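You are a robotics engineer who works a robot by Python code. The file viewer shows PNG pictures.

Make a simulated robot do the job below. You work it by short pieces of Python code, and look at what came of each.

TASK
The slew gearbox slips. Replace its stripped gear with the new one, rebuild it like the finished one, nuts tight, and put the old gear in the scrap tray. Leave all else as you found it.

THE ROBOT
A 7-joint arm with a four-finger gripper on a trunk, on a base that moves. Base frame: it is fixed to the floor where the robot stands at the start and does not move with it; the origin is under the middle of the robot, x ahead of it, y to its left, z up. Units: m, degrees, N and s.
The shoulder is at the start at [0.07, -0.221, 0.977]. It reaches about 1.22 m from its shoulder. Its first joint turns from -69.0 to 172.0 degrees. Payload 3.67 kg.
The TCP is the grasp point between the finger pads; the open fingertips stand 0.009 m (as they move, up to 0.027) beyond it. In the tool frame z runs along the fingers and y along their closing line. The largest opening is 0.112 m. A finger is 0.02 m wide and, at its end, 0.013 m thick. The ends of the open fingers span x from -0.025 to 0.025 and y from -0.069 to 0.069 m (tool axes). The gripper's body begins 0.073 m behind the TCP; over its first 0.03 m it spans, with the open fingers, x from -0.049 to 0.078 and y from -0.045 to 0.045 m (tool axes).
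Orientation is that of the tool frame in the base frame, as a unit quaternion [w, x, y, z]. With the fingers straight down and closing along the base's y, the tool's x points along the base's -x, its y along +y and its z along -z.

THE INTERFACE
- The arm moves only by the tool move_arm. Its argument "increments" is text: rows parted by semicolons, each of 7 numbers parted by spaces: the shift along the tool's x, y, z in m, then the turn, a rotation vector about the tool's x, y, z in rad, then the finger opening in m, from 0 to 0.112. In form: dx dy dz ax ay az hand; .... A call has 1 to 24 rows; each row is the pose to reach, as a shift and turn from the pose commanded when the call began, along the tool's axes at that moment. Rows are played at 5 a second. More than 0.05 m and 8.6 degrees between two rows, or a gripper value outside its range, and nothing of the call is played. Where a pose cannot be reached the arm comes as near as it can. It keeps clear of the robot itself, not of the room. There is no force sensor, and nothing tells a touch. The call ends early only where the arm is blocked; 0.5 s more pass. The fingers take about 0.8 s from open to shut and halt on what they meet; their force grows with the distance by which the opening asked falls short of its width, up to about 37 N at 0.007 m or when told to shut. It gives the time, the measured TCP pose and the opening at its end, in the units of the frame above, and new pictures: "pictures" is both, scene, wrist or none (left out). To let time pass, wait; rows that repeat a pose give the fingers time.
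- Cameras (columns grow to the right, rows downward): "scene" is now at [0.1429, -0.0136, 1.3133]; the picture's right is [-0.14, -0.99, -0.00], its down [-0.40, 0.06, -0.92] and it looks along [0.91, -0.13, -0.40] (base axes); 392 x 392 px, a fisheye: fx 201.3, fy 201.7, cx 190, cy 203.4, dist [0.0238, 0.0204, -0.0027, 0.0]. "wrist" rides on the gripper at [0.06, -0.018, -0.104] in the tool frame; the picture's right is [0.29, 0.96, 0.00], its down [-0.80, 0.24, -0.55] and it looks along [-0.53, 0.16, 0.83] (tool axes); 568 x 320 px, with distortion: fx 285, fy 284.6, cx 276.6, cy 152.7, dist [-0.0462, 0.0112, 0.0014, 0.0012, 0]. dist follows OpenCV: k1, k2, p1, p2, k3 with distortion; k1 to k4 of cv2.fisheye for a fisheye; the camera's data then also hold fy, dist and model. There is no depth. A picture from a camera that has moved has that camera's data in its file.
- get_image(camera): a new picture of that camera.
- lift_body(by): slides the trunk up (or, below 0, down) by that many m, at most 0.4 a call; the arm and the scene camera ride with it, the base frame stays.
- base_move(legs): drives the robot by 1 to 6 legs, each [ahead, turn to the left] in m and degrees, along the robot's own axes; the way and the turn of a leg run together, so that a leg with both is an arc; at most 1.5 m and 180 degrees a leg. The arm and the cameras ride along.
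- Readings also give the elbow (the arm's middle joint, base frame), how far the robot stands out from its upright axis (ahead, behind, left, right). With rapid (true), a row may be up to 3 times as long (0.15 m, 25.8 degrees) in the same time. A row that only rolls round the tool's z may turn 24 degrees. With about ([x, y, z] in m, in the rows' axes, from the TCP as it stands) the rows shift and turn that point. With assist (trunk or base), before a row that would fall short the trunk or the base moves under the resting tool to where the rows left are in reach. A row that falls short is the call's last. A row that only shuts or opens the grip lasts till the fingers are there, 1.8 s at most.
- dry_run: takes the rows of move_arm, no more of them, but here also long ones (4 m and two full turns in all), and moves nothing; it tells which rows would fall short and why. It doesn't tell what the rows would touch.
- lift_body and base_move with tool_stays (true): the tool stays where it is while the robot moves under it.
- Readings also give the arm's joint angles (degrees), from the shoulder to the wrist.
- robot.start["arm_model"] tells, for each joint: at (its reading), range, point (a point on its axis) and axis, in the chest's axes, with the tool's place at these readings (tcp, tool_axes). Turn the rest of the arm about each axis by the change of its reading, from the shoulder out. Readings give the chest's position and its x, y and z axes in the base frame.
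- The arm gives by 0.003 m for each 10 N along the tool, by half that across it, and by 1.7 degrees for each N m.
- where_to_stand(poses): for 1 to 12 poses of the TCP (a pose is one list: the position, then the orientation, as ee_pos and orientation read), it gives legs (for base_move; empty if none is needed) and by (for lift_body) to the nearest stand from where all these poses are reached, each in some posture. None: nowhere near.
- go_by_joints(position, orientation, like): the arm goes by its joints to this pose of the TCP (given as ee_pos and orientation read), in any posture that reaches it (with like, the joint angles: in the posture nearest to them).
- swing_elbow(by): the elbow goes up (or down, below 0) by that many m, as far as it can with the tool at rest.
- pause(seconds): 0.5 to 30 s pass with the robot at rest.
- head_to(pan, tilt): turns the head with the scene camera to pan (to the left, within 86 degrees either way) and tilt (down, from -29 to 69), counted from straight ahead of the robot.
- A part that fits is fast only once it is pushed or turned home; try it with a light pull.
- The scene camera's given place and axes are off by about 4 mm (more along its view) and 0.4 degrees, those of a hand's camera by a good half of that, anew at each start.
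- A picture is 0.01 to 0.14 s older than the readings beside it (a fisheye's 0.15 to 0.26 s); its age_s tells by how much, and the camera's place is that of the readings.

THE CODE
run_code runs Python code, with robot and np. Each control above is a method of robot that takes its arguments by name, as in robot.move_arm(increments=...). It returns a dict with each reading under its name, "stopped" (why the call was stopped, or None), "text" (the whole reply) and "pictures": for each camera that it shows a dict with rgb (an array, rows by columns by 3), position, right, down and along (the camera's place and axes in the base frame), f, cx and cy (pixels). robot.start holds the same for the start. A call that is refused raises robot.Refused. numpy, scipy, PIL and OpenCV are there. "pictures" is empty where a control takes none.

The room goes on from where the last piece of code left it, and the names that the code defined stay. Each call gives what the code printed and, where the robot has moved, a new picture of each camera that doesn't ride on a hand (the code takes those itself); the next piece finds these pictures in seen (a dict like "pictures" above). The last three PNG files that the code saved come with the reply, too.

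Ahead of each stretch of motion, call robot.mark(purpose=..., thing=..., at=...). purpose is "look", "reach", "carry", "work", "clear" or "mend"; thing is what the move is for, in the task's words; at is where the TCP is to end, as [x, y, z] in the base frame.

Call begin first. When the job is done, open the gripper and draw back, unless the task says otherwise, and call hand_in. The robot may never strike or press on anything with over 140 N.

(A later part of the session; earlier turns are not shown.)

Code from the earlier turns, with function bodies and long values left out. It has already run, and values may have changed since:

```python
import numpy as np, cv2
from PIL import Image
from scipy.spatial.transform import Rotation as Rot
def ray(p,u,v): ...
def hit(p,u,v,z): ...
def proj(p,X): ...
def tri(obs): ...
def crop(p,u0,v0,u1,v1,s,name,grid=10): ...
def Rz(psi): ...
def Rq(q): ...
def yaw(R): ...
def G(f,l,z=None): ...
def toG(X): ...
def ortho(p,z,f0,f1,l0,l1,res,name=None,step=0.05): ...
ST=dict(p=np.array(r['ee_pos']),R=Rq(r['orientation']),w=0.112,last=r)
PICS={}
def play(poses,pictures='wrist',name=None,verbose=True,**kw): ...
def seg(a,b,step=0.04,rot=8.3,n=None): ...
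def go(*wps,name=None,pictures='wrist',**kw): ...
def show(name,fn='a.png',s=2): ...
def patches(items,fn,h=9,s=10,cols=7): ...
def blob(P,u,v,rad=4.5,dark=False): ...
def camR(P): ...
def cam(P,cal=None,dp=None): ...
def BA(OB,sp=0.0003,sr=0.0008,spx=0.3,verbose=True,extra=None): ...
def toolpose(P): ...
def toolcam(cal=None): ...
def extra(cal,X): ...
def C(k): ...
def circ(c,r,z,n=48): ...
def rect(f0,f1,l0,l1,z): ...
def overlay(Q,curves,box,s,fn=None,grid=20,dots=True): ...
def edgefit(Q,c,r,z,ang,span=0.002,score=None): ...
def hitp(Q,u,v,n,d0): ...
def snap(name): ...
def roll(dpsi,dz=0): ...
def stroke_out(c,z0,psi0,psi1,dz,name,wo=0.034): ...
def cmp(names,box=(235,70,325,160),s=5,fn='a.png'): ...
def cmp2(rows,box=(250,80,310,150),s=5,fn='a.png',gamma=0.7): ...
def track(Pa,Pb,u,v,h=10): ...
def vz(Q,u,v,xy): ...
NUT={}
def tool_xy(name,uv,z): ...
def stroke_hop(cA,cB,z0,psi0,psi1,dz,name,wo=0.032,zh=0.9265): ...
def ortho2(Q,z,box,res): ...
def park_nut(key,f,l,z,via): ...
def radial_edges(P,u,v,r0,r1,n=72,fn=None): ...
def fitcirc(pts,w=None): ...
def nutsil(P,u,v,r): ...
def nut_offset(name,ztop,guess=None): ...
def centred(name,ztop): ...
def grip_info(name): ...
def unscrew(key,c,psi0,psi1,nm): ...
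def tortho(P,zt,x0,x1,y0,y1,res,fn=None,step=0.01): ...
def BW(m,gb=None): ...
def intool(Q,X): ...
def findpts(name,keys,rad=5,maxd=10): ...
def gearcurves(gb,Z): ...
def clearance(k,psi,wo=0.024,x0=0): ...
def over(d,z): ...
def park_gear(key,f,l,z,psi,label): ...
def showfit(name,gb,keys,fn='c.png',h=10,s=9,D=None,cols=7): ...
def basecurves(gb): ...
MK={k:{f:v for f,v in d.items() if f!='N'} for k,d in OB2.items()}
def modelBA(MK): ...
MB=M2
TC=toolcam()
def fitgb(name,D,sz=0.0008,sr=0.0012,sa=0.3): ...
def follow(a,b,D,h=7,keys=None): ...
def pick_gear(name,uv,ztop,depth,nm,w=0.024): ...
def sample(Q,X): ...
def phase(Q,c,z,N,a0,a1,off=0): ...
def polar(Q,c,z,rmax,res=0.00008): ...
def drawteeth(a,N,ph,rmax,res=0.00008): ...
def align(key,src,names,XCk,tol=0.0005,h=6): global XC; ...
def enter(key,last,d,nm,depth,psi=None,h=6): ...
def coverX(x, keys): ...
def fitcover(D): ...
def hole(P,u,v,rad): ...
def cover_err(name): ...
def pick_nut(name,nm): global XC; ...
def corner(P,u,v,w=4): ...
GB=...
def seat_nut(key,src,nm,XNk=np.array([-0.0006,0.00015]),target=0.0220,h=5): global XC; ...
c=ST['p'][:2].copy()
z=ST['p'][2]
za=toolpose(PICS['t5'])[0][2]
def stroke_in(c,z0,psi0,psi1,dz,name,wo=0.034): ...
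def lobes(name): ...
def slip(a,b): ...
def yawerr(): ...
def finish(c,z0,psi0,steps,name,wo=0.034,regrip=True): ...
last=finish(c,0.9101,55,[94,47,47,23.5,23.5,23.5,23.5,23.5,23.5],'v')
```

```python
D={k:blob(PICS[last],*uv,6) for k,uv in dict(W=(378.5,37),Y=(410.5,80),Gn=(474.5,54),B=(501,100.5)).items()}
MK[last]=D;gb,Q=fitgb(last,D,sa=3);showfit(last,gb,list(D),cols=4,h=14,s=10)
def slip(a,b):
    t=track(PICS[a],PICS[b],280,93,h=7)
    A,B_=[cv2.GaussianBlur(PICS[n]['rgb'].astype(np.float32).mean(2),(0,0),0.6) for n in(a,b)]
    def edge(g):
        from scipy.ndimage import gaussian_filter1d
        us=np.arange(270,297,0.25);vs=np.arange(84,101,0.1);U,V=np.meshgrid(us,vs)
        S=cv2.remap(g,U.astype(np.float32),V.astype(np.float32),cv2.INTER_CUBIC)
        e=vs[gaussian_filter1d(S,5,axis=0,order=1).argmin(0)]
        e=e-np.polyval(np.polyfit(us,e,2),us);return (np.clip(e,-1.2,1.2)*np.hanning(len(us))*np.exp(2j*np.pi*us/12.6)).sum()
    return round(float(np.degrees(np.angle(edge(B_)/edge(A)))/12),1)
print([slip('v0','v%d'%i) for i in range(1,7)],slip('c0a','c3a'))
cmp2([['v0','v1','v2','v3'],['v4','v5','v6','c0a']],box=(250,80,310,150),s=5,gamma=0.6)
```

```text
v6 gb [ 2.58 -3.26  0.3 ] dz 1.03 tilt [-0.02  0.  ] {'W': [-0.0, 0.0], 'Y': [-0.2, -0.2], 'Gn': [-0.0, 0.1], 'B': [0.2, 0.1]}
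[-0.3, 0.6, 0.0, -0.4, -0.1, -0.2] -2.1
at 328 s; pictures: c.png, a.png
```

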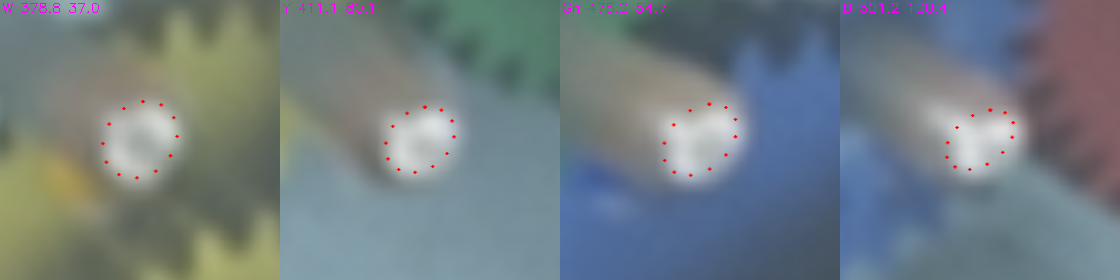

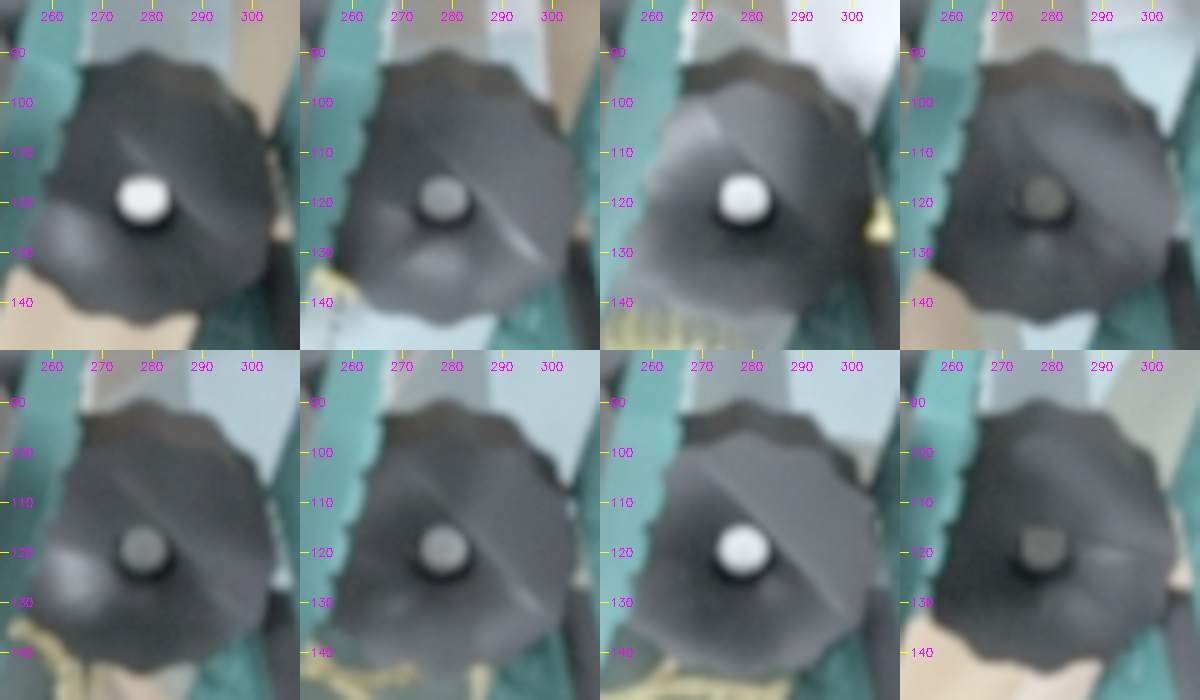

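```python
def gearbox_yaw(prev,name):
    MK[name]=follow(prev,name,MK[prev],h=5)
    if len(MK[name])<2: return None
    gb,Q=fitgb(name,MK[name],sa=5);return gb[2]
prev='v6'
for i in range(7,11):
    nm='v%d'%i
    go(dict(psi=ST['psi']-12,n=1),name=nm)
    sl=slip('v0',nm);ye=yawerr();gy=gearbox_yaw(prev,nm);prev=nm
    print('   slip',sl,'lag %.2f'%ye,'box',gy)
    if abs(sl)>2 or ye>1.7 or gy is None or gy<-0.8: break
cmp2([['v6',prev]],box=(245,75,315,150),s=6,gamma=0.6);show(prev,'b.png')
```

```text
t 328.9 G [-37.8  77.8 908.7] err mm [-0.2  0.6 -0.8] deg [-0.03 -0.11  0.84] w 0.0229 j [129.2, 4.3, 75.8, 114.3, 124.0, 67.0, 110.6]
v7 gb [ 2.95 -3.23  0.33] dz 0.92 tilt [-0.02  0.  ] {'W': [0.1, 0.1], 'Y': [-0.3, -0.2], 'Gn': [-0.1, -0.1], 'B': [0.3, 0.2]}
   slip 0.8 lag 0.84 box 0.3292573139711709
t 329.4 G [-37.7  77.8 908.7] err mm [-0.1  0.6 -0.8] deg [0.  0.  1.6] w 0.0229 j [131.3, 3.8, 74.1, 114.2, 125.9, 65.1, 120.5]
lost W 0.6780040264129639
lost Gn 0.13549074530601501
v8 gb [ 2.67 -3.16  0.53] dz 1.48 tilt [-0.02  0.  ] {'Y': [-0.2, -0.0], 'B': [0.2, 0.0]}
   slip 0.0 lag 1.60 box 0.5310380141274688
t 330.0 G [-37.5  77.9 908.7] err mm [ 0.1  0.6 -0.8] deg [-0.06 -0.1   1.86] w 0.0234 j [133.5, 3.1, 72.2, 114.2, 128.1, 63.1, 130.5]
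lost B 0.1570826917886734
   slip -2.1 lag 1.86 box None
at 330 s; pictures: scene, a.png, b.png
```

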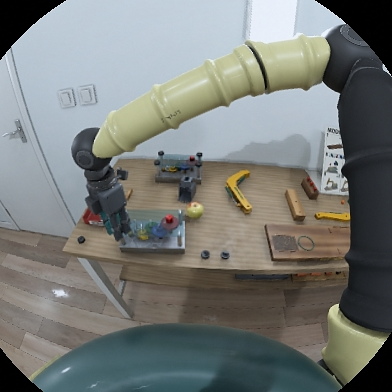

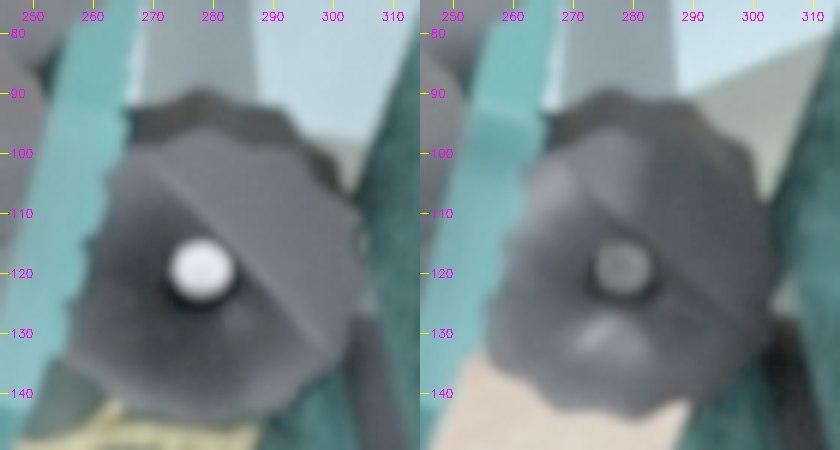

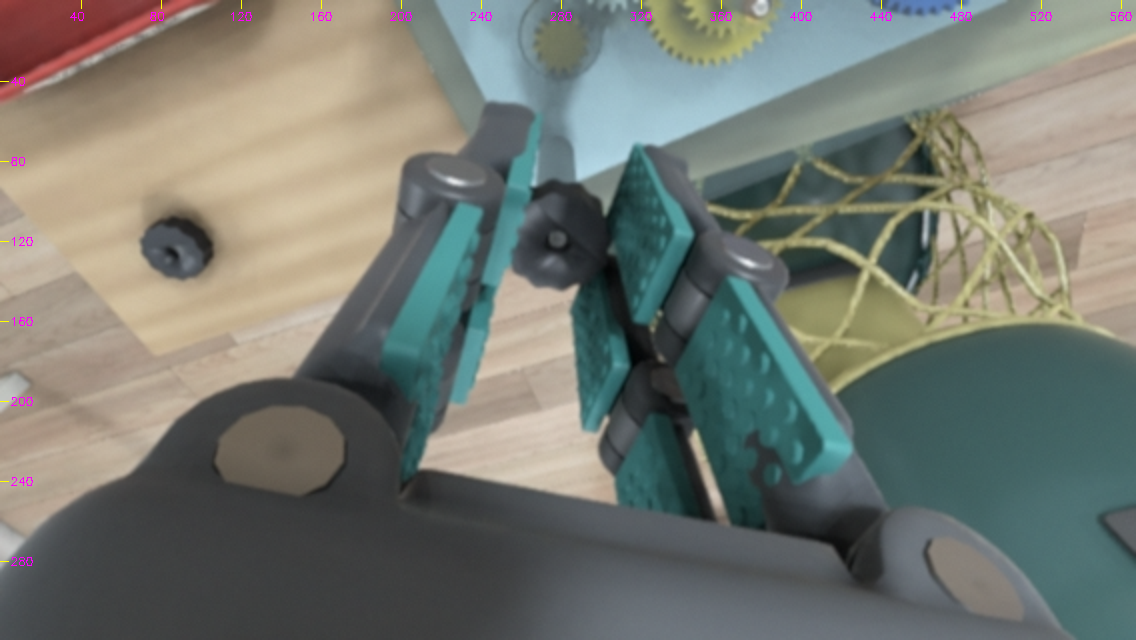

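```python
a=ortho(cam(PICS['v9']),0.880,-0.06,0.03,-0.08,0.12,0.0002,step=0.01)
b=ortho(cam(PICS['v8']),0.880,-0.06,0.03,-0.08,0.12,0.0002,step=0.01)
Image.fromarray(np.vstack([b,a])).save('a.png')
```

```text
at 330 s; pictures: a.png
```

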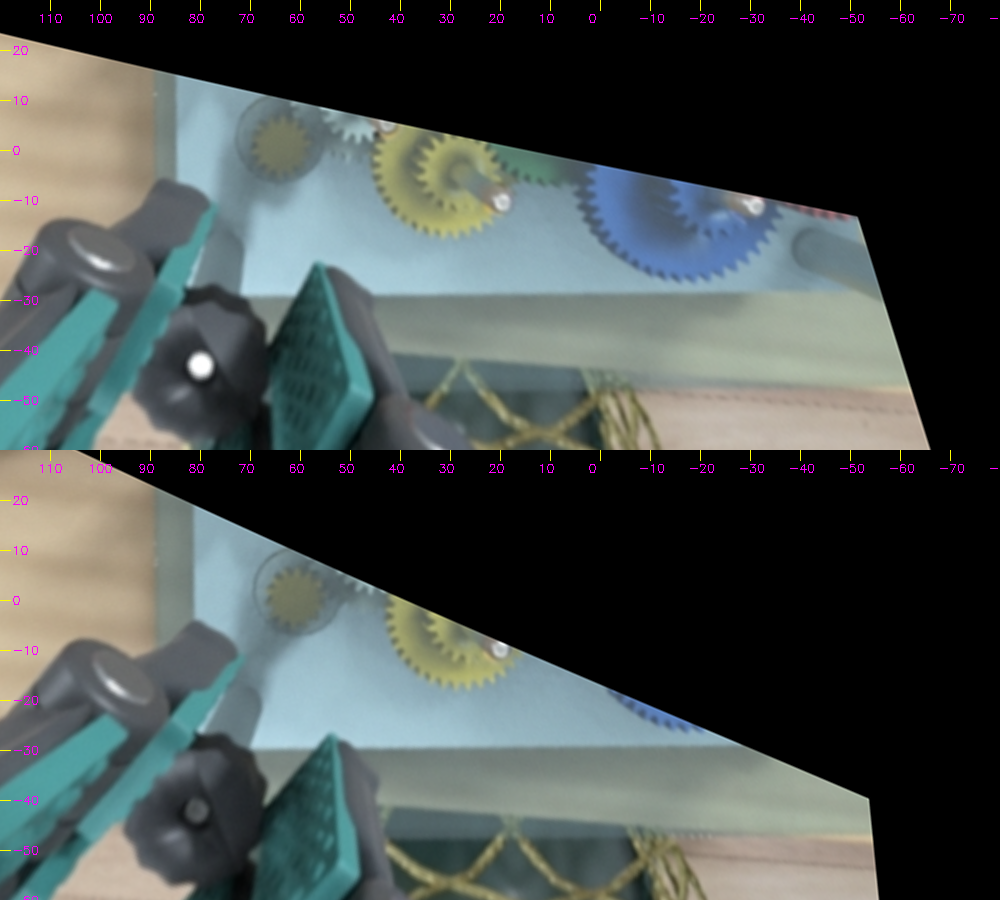

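```python
def leave_and_fetch(label_old,key,label,nm,wo=0.034):
    robot.mark(purpose='clear',thing=label_old,at=[*ST['p'][:2],0.935])
    p0=ST['p'].copy()
    go(dict(w=wo,n=1),dict(p=[*p0[:2],0.932],n=2),name=nm+'r')
    pk=NUT[key]['p'];ps=NUT[key]['psi']
    robot.mark(purpose='reach',thing=label,at=list(pk))
    s0=ST['psi'];n=int(np.ceil((ps-12-s0-20)/23.))
    mid=p0+0.08*(pk-p0);near=pk+0.04*(p0-pk)
    go(dict(p=[*mid[:2],0.947],psi=s0+20,n=1),dict(p=[*near[:2],0.942],psi=ps-12,w=0.036,n=n),dict(p=[*pk[:2],0.90],psi=ps,n=1),dict(p=[*pk[:2],0.85],n=3),name=nm,rapid=True)
leave_and_fetch('front left nut','BR','back right nut','w1')
show('w1r','a.png');show('w1','b.png');d,X=nut_offset('w1',0.808)
```

```text
t 331.2 G [-36.3  79.5 933.2] err mm [1.7 1.8 1.2] deg [0.   0.   0.32] w 0.0335 j [134.8, 3.8, 73.3, 113.3, 130.0, 64.9, 130.8]
t 334.9 G [ -55.8 -214.6  848.8] err mm [-0.6  0.6 -1.2] deg [-0.08  0.22  0.13] w 0.0355 j [92.1, 42.0, 102.3, 138.2, 101.4, 98.0, -144.8]
w1 sil [278.5  98.1  24.3] tool [ 0.1  0.1 41.3] G [ -55.9 -213.9  808. ]
at 335 s; pictures: scene, a.png, b.png
```

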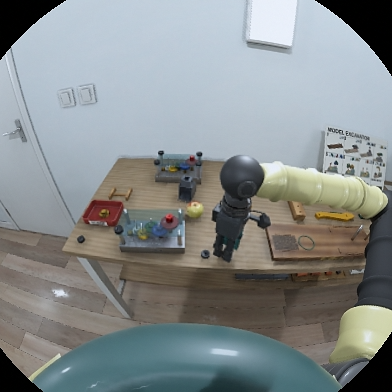

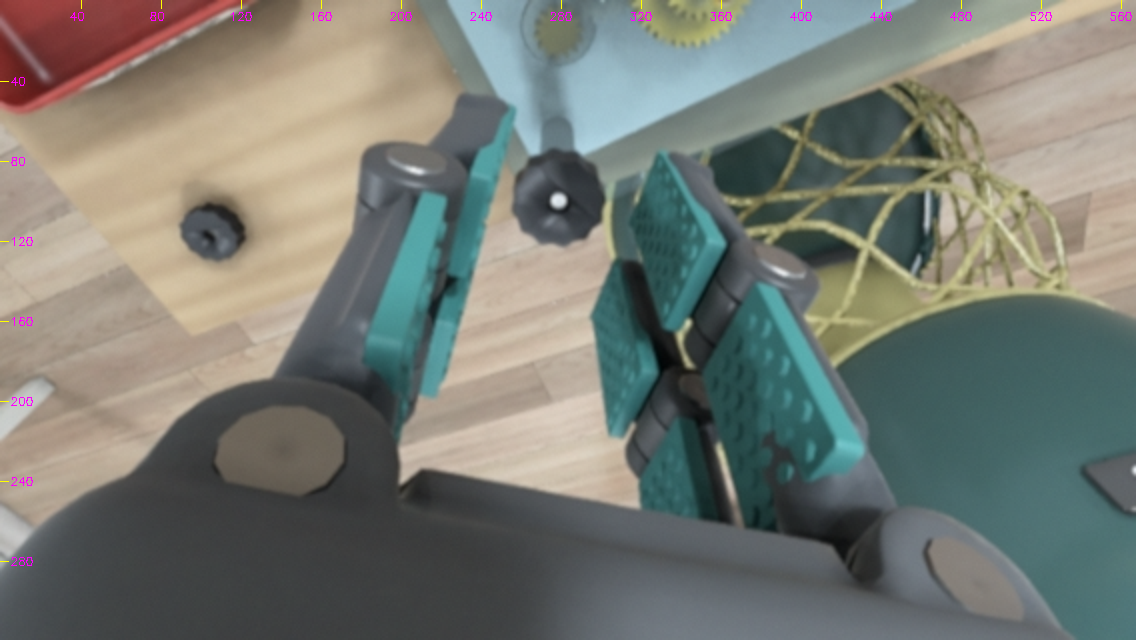

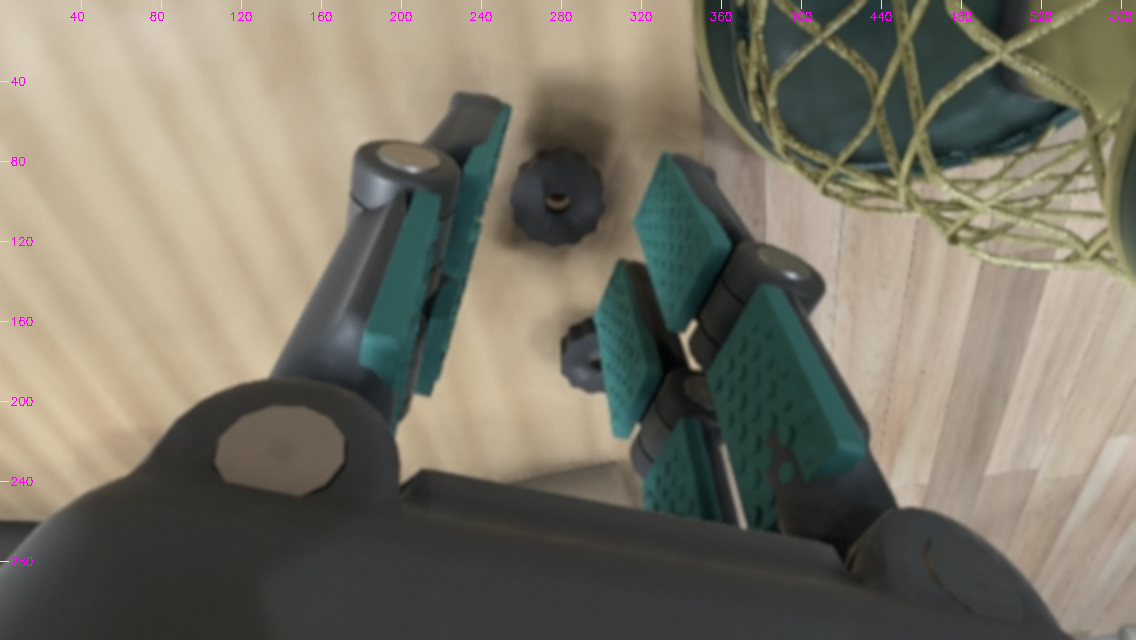

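```python
pick_nut('w1','w2')
cS=BW(MB['BR'])[:2]
robot.mark(purpose='carry',thing='back right nut',at=[*cS,0.914])
p0=ST['p'].copy()
go(dict(p=p0+[0,0,0.02],n=1),dict(p=p0+[0,0,0.065],n=1),dict(p=G(-0.045,-0.2,0.935),n=1),dict(p=[*cS,0.944],n=4),dict(p=[*cS,0.9265],n=2),name='w3')
print(grip_info('w3'),grip_info('b6b'))
a=crop(PICS['w3'],240,0,480,130,5,'t.jpg',20);b=crop(PICS['b6b'],240,0,480,130,5,'t.jpg',20);Image.fromarray(np.vstack([a,b])).save('a.png')
```

```text
w1 sil [278.5  98.1  24.3] tool [ 0.1  0.1 41.3] G [ -55.9 -213.9  808. ]
t 336.3 G [ -54.3 -215.2  827.4] err mm [ 0.9 -0.  -0.5] deg [-0.04  0.11  0.13] w 0.0243 j [90.0, 42.3, 101.2, 138.7, 98.5, 97.4, -145.0]
[278.  114.   29.9]
t 338.4 G [ 44.4 -85.2 925.4] err mm [ 0.3 -0.4 -1.1] deg [-0.08  0.22  0.13] w 0.0243 j [100.4, 24.6, 99.8, 117.6, 105.3, 98.0, -147.1]
[278.1 115.7  27.2] [278.9 115.   26.9]
at 338 s; pictures: scene, a.png
```

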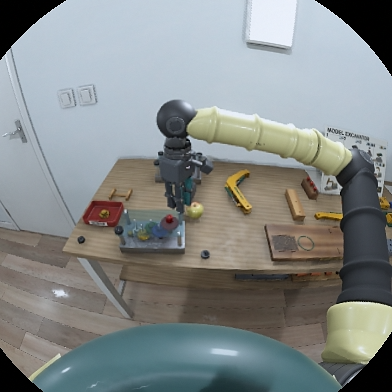

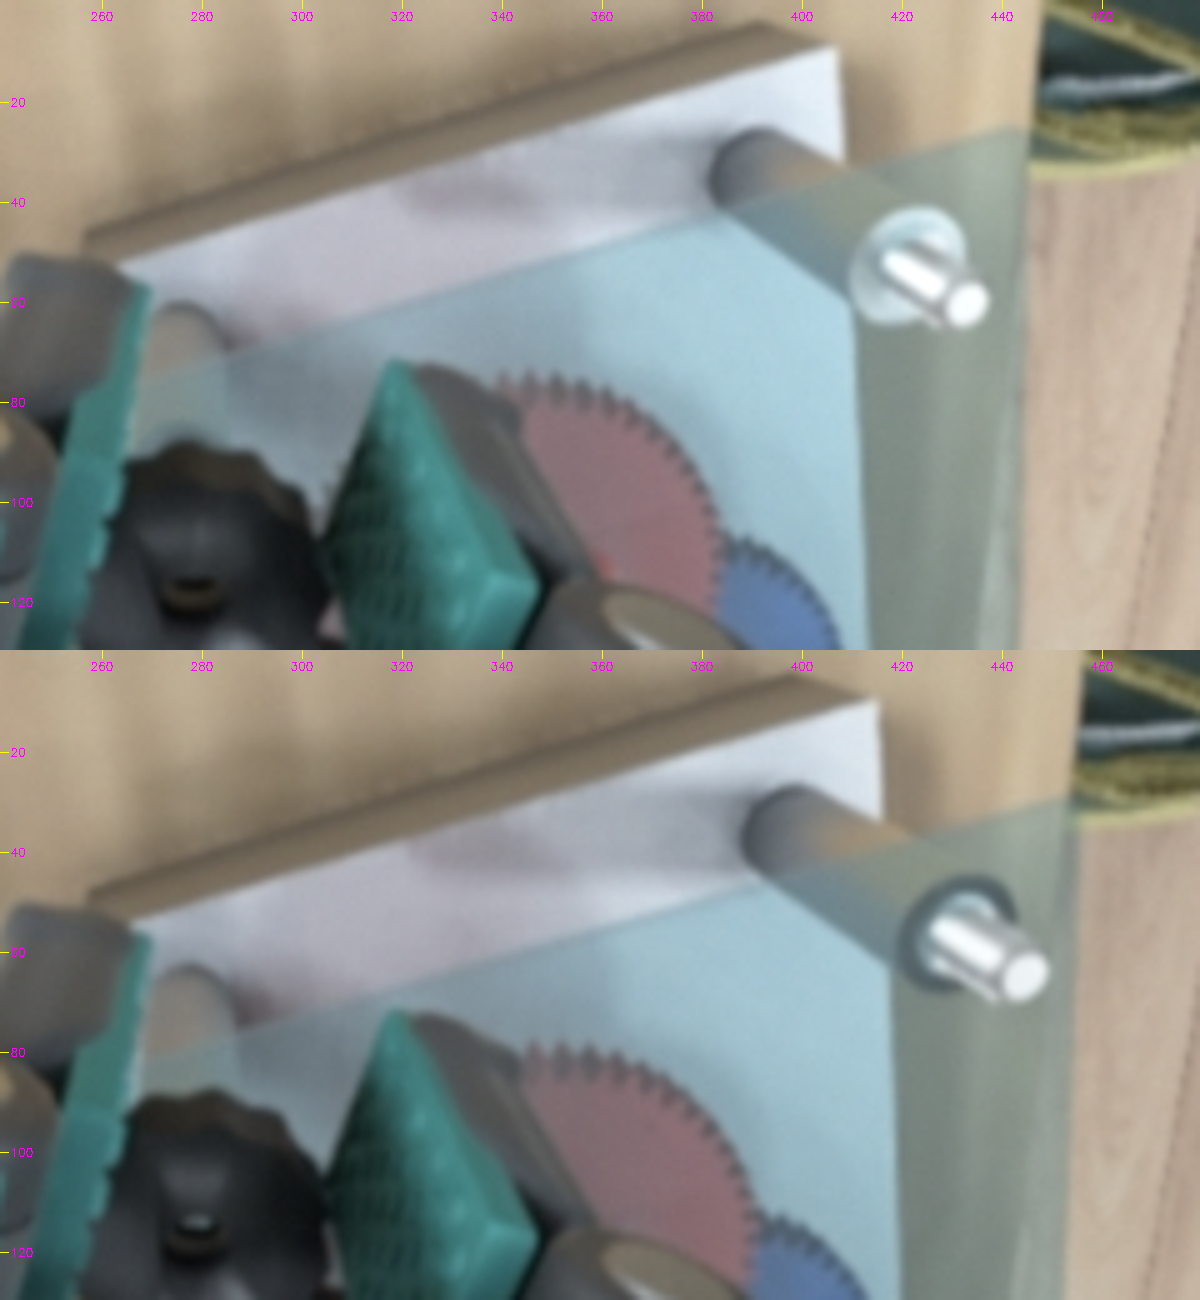

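```python
def toB(X,gb):
    g=toG(X);c,s=np.cos(np.radians(gb[2])),np.sin(np.radians(gb[2]));d=g[:2]-gb[:2]
    return np.array([c*d[0]+s*d[1],-s*d[0]+c*d[1],g[2]])
def ref_points(ref,key,marks,extras):
    """the held nut marks the stud's axis in the reference picture"""
    g=grip_info(ref);zt=toolpose(PICS[ref])[0][2]-0.0205
    MB['nut']=np.array([*MB[key][:2],zt])
    gb,Q=fitgb(ref,dict(marks,nut=(g[0],g[1]+1.8)));MB.pop('nut')
    D=dict(marks)
    for k,(u,v,z) in extras.items(): MB[k]=toB(hit(Q,u,v,z),gb);D[k]=(u,v)
    MK[ref]=D;gb,Q=fitgb(ref,D);d=intool(Q,BW(MB[key],gb))[0];print('ref axis',d*1000);return d
dr=ref_points('b6b','BR',dict(FR=blob(PICS['b6b'],444.5,65,6.5)),dict(x1=(415.3,9.3,.826),x2=(257,47.5,.798),x3=(277.5,62.5,.826),x4=(388.5,37,.826)))
MK['w3']=follow('b6b','w3',MK['b6b'],h=6);print(MK['w3'])
gb,Q=fitgb('w3',MK['w3']);d=intool(Q,BW(MB['BR'],gb))[0];print(d*1000)
g=grip_info('w3');xn=hitp(TC,g[0],g[1]+1.8,[0,0,1],0.0203)[:2];print(xn*1000)
```

```text
b6b gb [ 3.98 -2.    0.67] dz 0.07 tilt [0.   0.01] {'FR': [0.0, 0.1], 'nut': [-0.0, -0.1]}
b6b gb [ 4.03 -2.04  0.63] dz 0.10 tilt [-0.01  0.01] {'FR': [0.0, 0.1], 'x1': [-0.0, 0.0], 'x2': [-0.0, -0.1], 'x3': [-0.0, -0.1], 'x4': [-0.0, -0.0]}
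ref axis [ 0.1857  0.1586 27.7719]
{'FR': (np.float64(432.3794749063539), np.float64(60.13961573118365)), 'x1': (np.float64(407.25918457243705), np.float64(8.520076432150034)), 'x2': (np.float64(255.2016326941199), np.float64(46.689550591708084)), 'x3': (np.float64(276.0317414882336), np.float64(59.99119237771029)), 'x4': (np.float64(381.82034670811566), np.float64(35.36993682069773))}
w3 gb [ 4.28 -2.54  0.88] dz 0.28 tilt [-0.03  0.04] {'FR': [0.0, 0.3], 'x1': [-0.1, -0.0], 'x2': [0.6, -0.6], 'x3': [-0.5, 0.3], 'x4': [0.1, -0.2]}
[-1.0196 -0.6606 36.3106]
[-0.259  -0.0805]
at 338 s; pictures: none, as the robot has not moved
```

```python
GB[2]=0.6
d=seat_nut('BR','w3','w4',XNk=np.array([-0.0003,-0.00005]),target=0.0225,h=6)
cmp2([['w3','w4b','b5b']],box=(245,75,315,150),s=6,gamma=0.6)
```

```text
w3 gb [ 4.22 -2.52  0.92] dz 0.28 tilt [-0.02  0.04] {'FR': [0.0, 0.3], 'x1': [-0.1, -0.1], 'x2': [0.6, -0.5], 'x3': [-0.5, 0.3], 'x4': [0.1, -0.2]}
t 338.9 G [ 44.2 -84.  922.4] err mm [-0.6  0.8 -1.3] deg [-0.08  0.22  0.13] w 0.0243 j [100.3, 24.6, 99.6, 117.5, 105.0, 97.8, -147.1]
w4a gb [ 3.21 -3.23  0.95] dz 0.56 tilt [-0.04  0.04] {'FR': [0.1, 0.4], 'x1': [-0.2, -0.3], 'x2': [0.5, -0.9], 'x3': [-0.4, 0.4], 'x4': [0.1, -0.0]}
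w4a [ 0.1538 -0.0066 33.2933]
t 340.1 G [ 45.1 -84.7 912.4] err mm [ 0.4  0.  -0.5] deg [0.07 0.15 0.13] w 0.0236 j [99.7, 24.8, 99.0, 117.9, 104.1, 97.2, -147.2]
w4b gb [ 3.43 -2.64  0.63] dz 1.76 tilt [ 0. -0.] {'FR': [-0.0, 0.1], 'x1': [0.1, 0.2], 'x2': [-0.6, 0.8], 'x3': [0.1, -0.6], 'x4': [0.2, -0.2]}
w4b [ 0.2988  0.8608 24.2339] [278.1 115.9  27.2]
at 340 s; pictures: scene, a.png
```

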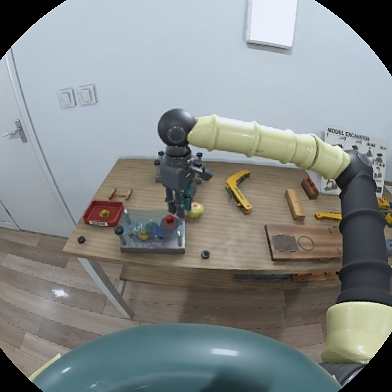

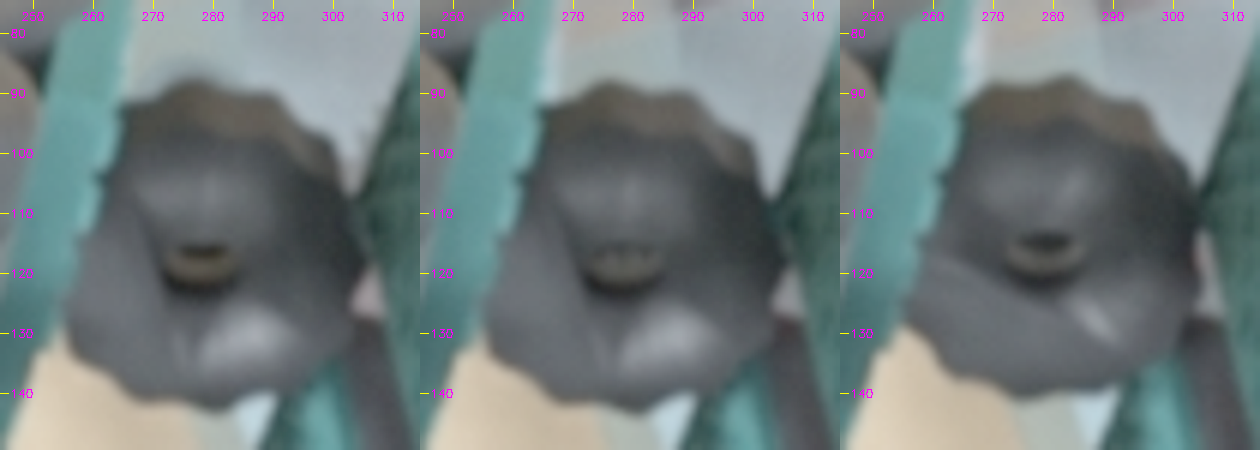

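```python
def start_thread(label,psi1,nm):
    robot.mark(purpose='work',thing=label,at=[*ST['p'][:2],0.910])
    c=ST['p'][:2].copy();z=ST['p'][2]
    go(dict(p=[*c,z-0.0018],psi=psi1,n=int(np.ceil((ST['psi']-psi1)/23.8))),name=nm+'a')
    za=toolpose(PICS[nm+'a'])[0][2]
    go(dict(p=[*c,za+0.0028],n=1),name=nm+'b');zb=toolpose(PICS[nm+'b'])[0][2]
    print('before pull %.1f after %.1f'%(za*1000,zb*1000),grip_info(nm+'a'),grip_info(nm+'b'))
    return c,za,zb
c,za,zb=start_thread('back right nut',-260,'w5')
cmp2([['w5a','w5b','b6a','b5a']],box=(245,75,315,150),s=5,gamma=0.6)
```

```text
t 343.2 G [ 43.9 -85.2 911.8] err mm [-0.9 -0.2  0.7] deg [ 0.16  0.01 -0.18] w 0.0236 j [130.8, 20.9, 66.1, 118.0, 122.5, 68.3, 140.9]
t 343.6 G [ 43.8 -85.4 911.9] err mm [-1.  -0.3 -2.9] deg [ 0.16  0.01 -0.18] w 0.0236 j [130.9, 21.0, 66.1, 118.2, 122.3, 68.1, 141.0]
before pull 912.0 after 911.9 [278.4 116.5  27.2] [278.3 116.5  27.2]
at 344 s; pictures: scene, a.png
```

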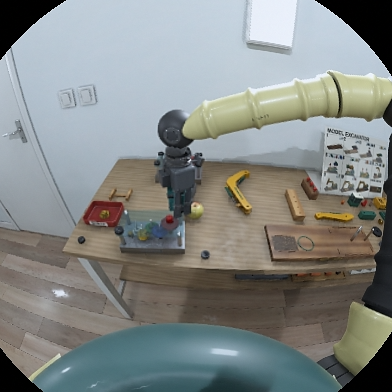

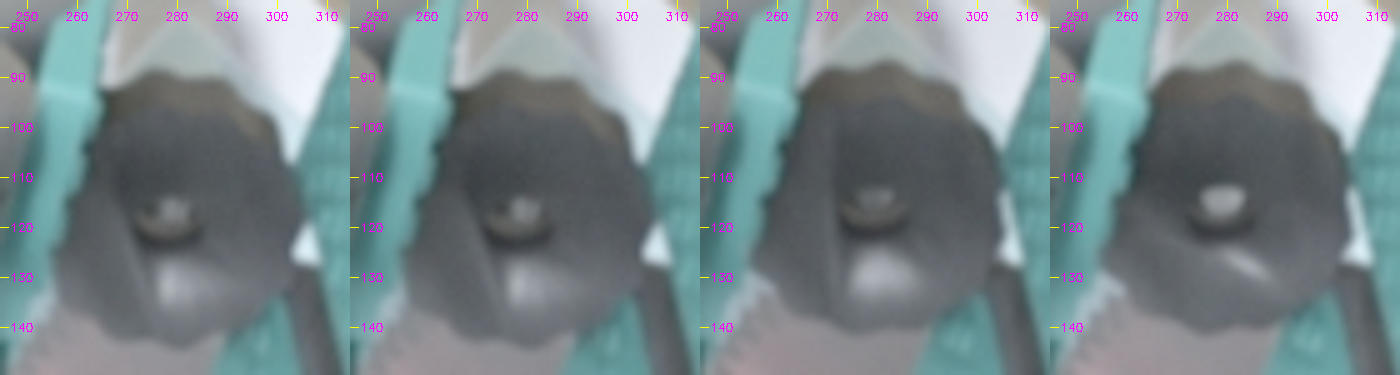

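```python
def hop(c,z0,psi0,name,wo=0.032,zh=0.930):
    n0=int(np.ceil(abs(psi0-ST['psi'])/23.8))
    go(dict(w=wo,n=1),dict(p=[*ST['p'][:2],zh],n=1),dict(p=[*c,zh+0.001],psi=psi0,n=n0),dict(p=[*c,z0],n=2),dict(w=0.012,n=1),name=name)
for i,z0 in enumerate((0.9122,0.9116,0.9110)):
    hop(c,z0,40,'x%da'%i)
    go(dict(p=[*c,z0-0.001],psi=-260,n=13),name='x%db'%i)
    g=grip_info('x%da'%i);print('   ',g,grip_info('x%db'%i),'slip',slip('x%da'%i,'x%db'%i),'lag %.2f'%yawerr())
    assert abs(g[1]-116.7)<3.5 and yawerr()<0.8
cmp2([['x0a','x1a','x2a'],['x0b','x1b','x2b']],box=(245,75,315,150),s=6,gamma=0.6)
```

```text
t 348.2 G [ 44.2 -85.5 912.2] err mm [-0.7 -0.5  0. ] deg [ 0.04 -0.11 -0.23] w 0.0236 j [97.7, 24.5, 101.1, 118.1, 103.0, 99.1, -146.3]
t 351.3 G [ 44.1 -85.5 911.4] err mm [-0.8 -0.5  0.2] deg [-0.03  0.32 -0.02] w 0.0232 j [127.1, 22.2, 70.1, 117.9, 119.7, 72.1, 143.0]
    [278.  116.7  27. ] [278.6 117.   27.1] slip -0.1 lag -0.02
t 356.1 G [ 45.3 -84.8 913.8] err mm [ 0.6 -0.2  2.2] deg [-0.19  0.18  0.13] w 0.0239 j [99.3, 24.5, 99.8, 117.7, 104.1, 98.2, -146.9]
t 359.1 G [ 44.4 -84.8 911.2] err mm [-0.3  0.1  0.6] deg [ 0.26 -0.22  0.07] w 0.0236 j [129.8, 21.6, 67.5, 118.2, 121.4, 69.3, 141.5]
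    [278.1 114.5  26.8] [278.2 114.7  27. ] slip -0.1 lag 0.07
t 363.7 G [ 45.1 -84.9 910.1] err mm [ 0.3 -0.2 -0.9] deg [ 0.15 -0.07  0.13] w 0.0236 j [96.7, 24.5, 101.7, 118.3, 102.3, 99.5, -146.4]
t 366.8 G [ 44.3 -83.9 909.4] err mm [-0.1  1.  -0.6] deg [ 0.15  0.18 -0.18] w 0.0228 j [125.6, 22.8, 71.5, 118.1, 118.4, 73.1, 144.1]
    [277.9 116.9  27. ] [278.2 117.2  27.1] slip -0.1 lag -0.18
at 367 s; pictures: scene, a.png
```

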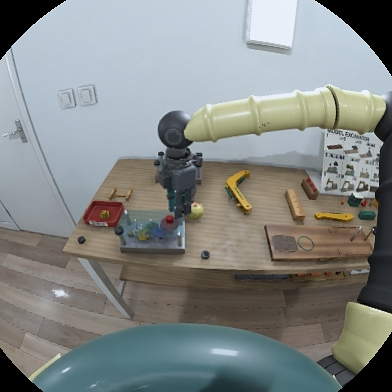

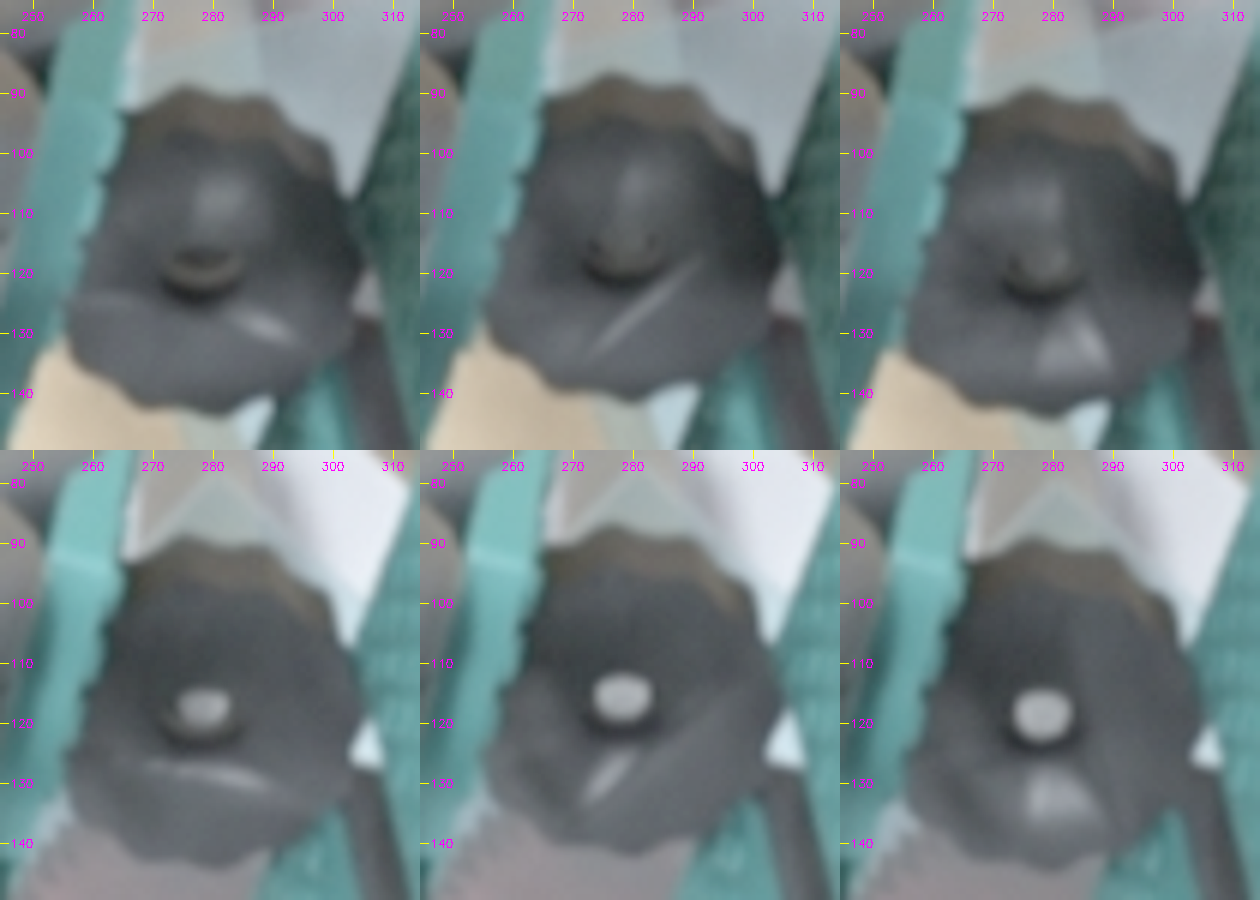

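```python
def tighten(c,z0,steps,name):
    psi0=ST['psi'];tot=0
    for i,s_ in enumerate(steps):
        tot+=s_;nm=name+str(i+1)
        go(dict(p=[c[0],c[1],z0-0.0008*min(tot,240)/360],psi=psi0-tot,n=int(np.ceil(s_/23.8))),name=nm)
        sl=slip(name+'0',nm);ye=yawerr();print('   turned',tot,'slip',sl,'yaw lag %.2f'%ye)
        if (sl<-1.8 and ye>0.9) or ye>1.65: break
    return nm
hop(c,0.9101,40,'y0')
last=tighten(c,0.9101,[258,23,12,10],'y')
cmp2([['y0',last,'b2a']],box=(245,75,315,150),s=6,gamma=0.6);show(last,'b.png')
```

```text
t 371.3 G [ 44.6 -83.6 909.1] err mm [ 0.2  1.2 -1. ] deg [-0.12  0.32 -0.01] w 0.0232 j [98.0, 24.5, 100.3, 118.0, 103.2, 98.7, -146.6]
t 374.1 G [ 44.3 -84.  908.9] err mm [-0.2  0.9 -0.7] deg [0.15 0.07 0.66] w 0.0226 j [122.2, 23.8, 75.1, 118.1, 116.1, 76.2, 102.8]
   turned 258 slip 0.2 yaw lag 0.66
t 374.7 G [ 44.2 -84.  908.9] err mm [-0.3  0.9 -0.7] deg [0.31 0.08 1.16] w 0.0226 j [125.5, 22.9, 71.6, 118.1, 118.4, 73.1, 123.6]
   turned 281 slip -1.0 yaw lag 1.16
t 375.2 G [ 44.1 -84.  908.9] err mm [-0.4  0.9 -0.7] deg [0.16 0.02 1.14] w 0.0233 j [126.6, 22.5, 70.3, 118.1, 119.1, 71.9, 135.0]
   turned 293 slip -1.2 yaw lag 1.14
t 375.8 G [ 43.9 -84.  908.9] err mm [-0.5  1.  -0.7] deg [0.15 0.17 1.92] w 0.0233 j [128.1, 21.9, 68.8, 118.1, 120.3, 70.6, 143.6]
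   turned 303 slip -2.5 yaw lag 1.92
at 376 s; pictures: scene, a.png, b.png
```

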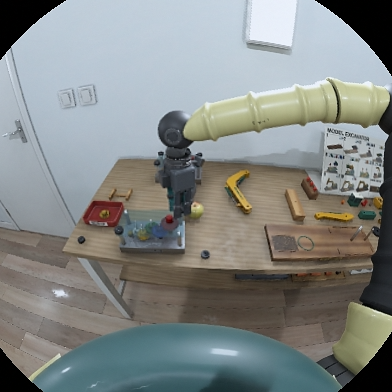

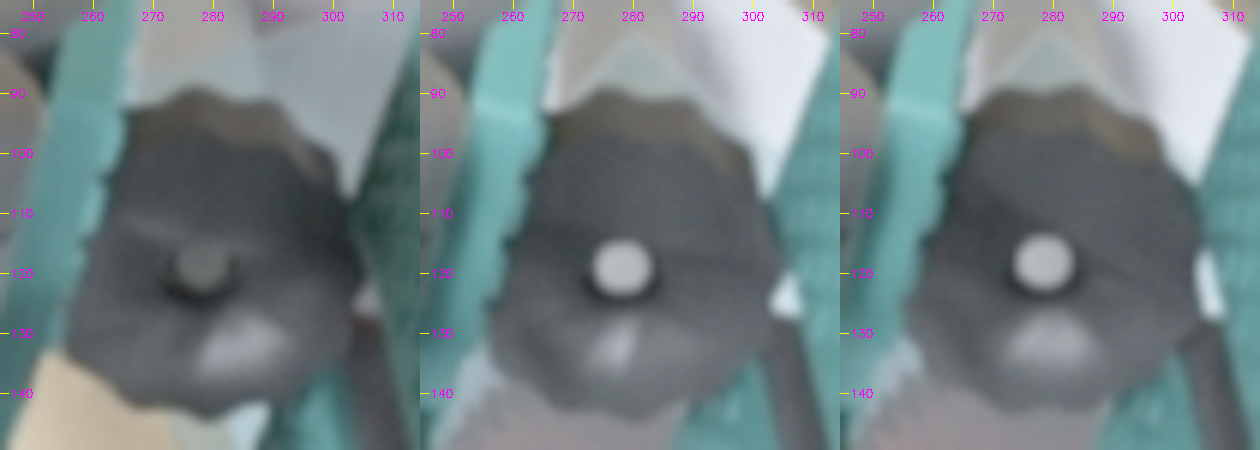

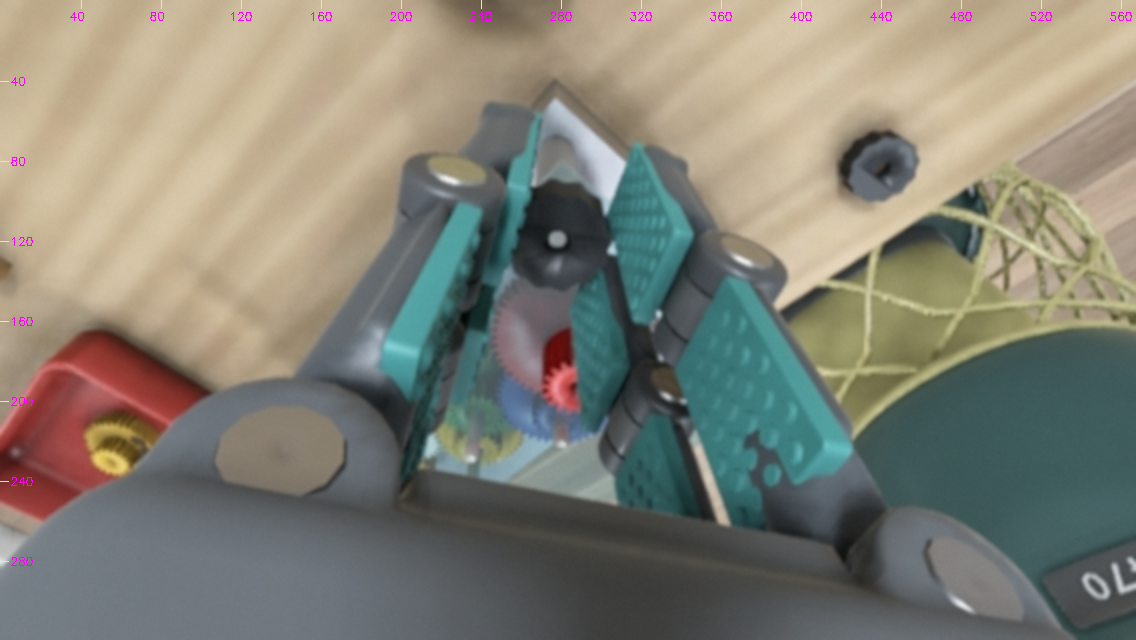

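```python
leave_and_fetch('back right nut','FR','front right nut','z1',wo=0.031)
pick_nut('z1','z2')
cS=BW(MB['FR'])[:2]
robot.mark(purpose='carry',thing='front right nut',at=[*cS,0.914])
p0=ST['p'].copy()
go(dict(p=p0+[0,0,0.02],n=1),dict(p=p0+[0,0,0.065],n=1),dict(p=G(-0.049,-0.146,0.935),n=1),dict(p=[*cS,0.942],n=2),dict(p=[*cS,0.9265],n=2),name='z3')
print(grip_info('z3'),grip_info('n8b'))
show('z3','a.png');show('n8b','b.png')
showfit('z3',GB,['BR','B','Y','W'],cols=4,h=14,s=10);
```

```text
t 377.1 G [ 46.1 -84.2 930.8] err mm [ 1.5  0.2 -1.2] deg [ 0.15  0.17 -0.03] w 0.0309 j [129.6, 22.1, 69.5, 117.1, 122.3, 71.9, 144.2]
t 381.3 G [ -50.7 -157.9  849.5] err mm [ 1.2 -0.3 -0.5] deg [ 0.15 -0.05  0.18] w 0.0362 j [91.3, 33.9, 102.6, 135.2, 100.2, 98.5, -154.7]
z1 sil [283.4  97.7  24.8] tool [ 1.   2.7 41.6] G [ -53.  -157.9  808. ]
t 382.9 G [ -54.  -158.1  827.8] err mm [0.9 0.2 0.2] deg [ 0.15 -0.05  0.18] w 0.0226 j [89.0, 34.2, 101.3, 136.3, 97.2, 98.0, -154.3]
[271.7 120.6  32.5]
t 384.8 G [-36.7 -86.  925.9] err mm [-1.2 -0.1 -0.6] deg [ 0.05 -0.1   0.03] w 0.0226 j [100.4, 24.6, 102.8, 126.6, 107.9, 97.7, -152.6]
[277.8 117.3  27.3] [277.8 116.8  26.9]
at 385 s; pictures: scene, a.png, b.png, c.png
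```

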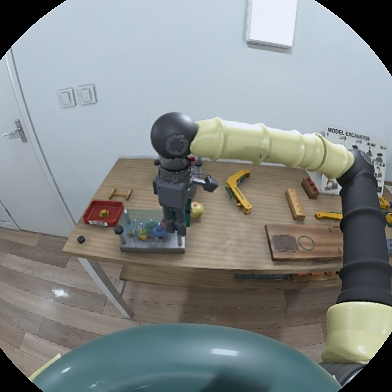

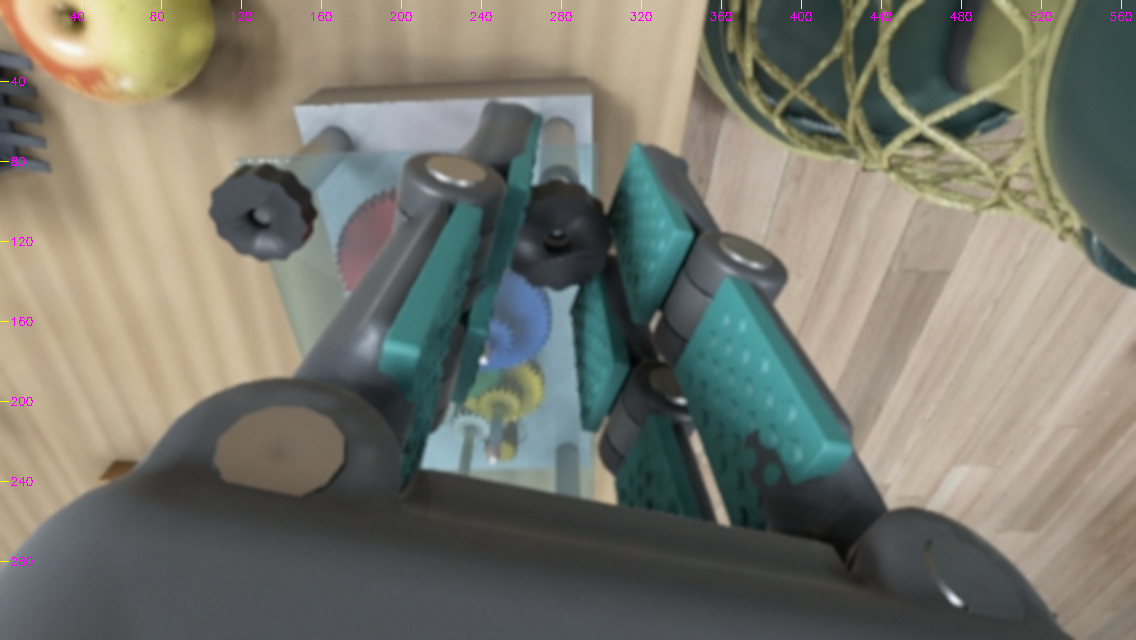

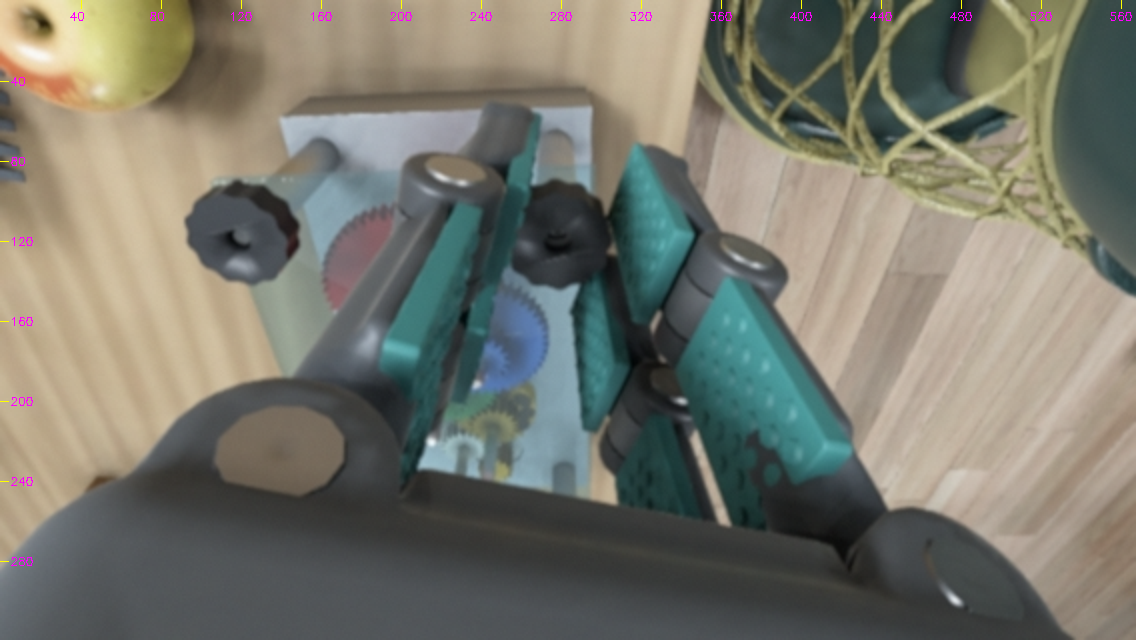

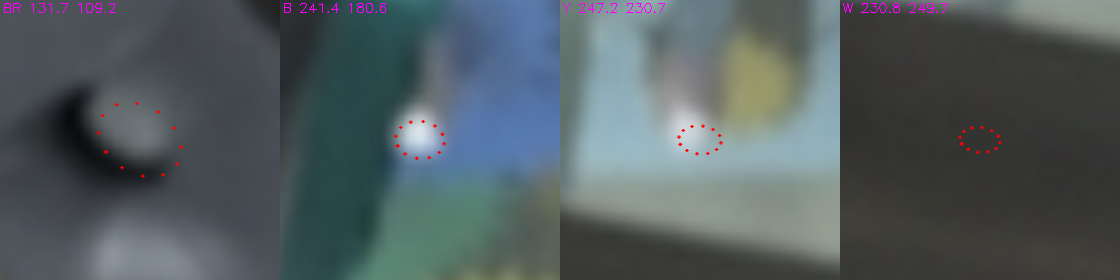

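```python
from PIL import Image
im=np.concatenate([cv2.resize(PICS[n]['rgb'],None,fx=2,fy=2,interpolation=cv2.INTER_CUBIC) for n in ['n8b','z3']],0)
Image.fromarray(im).save('pair.png')
for k in MB: print(k,MB[k])
print(MK['c4b'],MK['b6b'],MK['w3'])
```

```text
W [0.0034 0.046  0.884 ]
Y [-0.0121  0.0238  0.884 ]
Gn [0.0047 0.     0.884 ]
B [-0.0131 -0.0254  0.884 ]
Rh [ 0.0066 -0.0533  0.8936]
FL [-0.0401  0.0821  0.89  ]
FR [-0.0401 -0.0821  0.89  ]
BL [0.0401 0.0821 0.89  ]
BR [ 0.0401 -0.0821  0.89  ]
x1 [-0.0532 -0.0946  0.826 ]
x2 [ 0.0528 -0.0953  0.798 ]
x3 [ 0.039  -0.0875  0.826 ]
x4 [-0.0353 -0.0825  0.826 ]
{'W': (np.float64(168.27831166550573), np.float64(84.5554812148596)), 'Y': (np.float64(165.75000443540335), np.float64(28.02888954210485))} {'FR': (np.float64(444.0166716864862), np.float64(64.46962807774128)), 'x1': (415.3, 9.3), 'x2': (257, 47.5), 'x3': (277.5, 62.5), 'x4': (388.5, 37)} {'FR': (np.float64(432.3794749063539), np.float64(60.13961573118365)), 'x1': (np.float64(407.25918457243705), np.float64(8.520076432150034)), 'x2': (np.float64(255.2016326941199), np.float64(46.689550591708084)), 'x3': (np.float64(276.0317414882336), np.float64(59.99119237771029)), 'x4': (np.float64(381.82034670811566), np.float64(35.36993682069773))}
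at 385 s; pictures: pair.png
```

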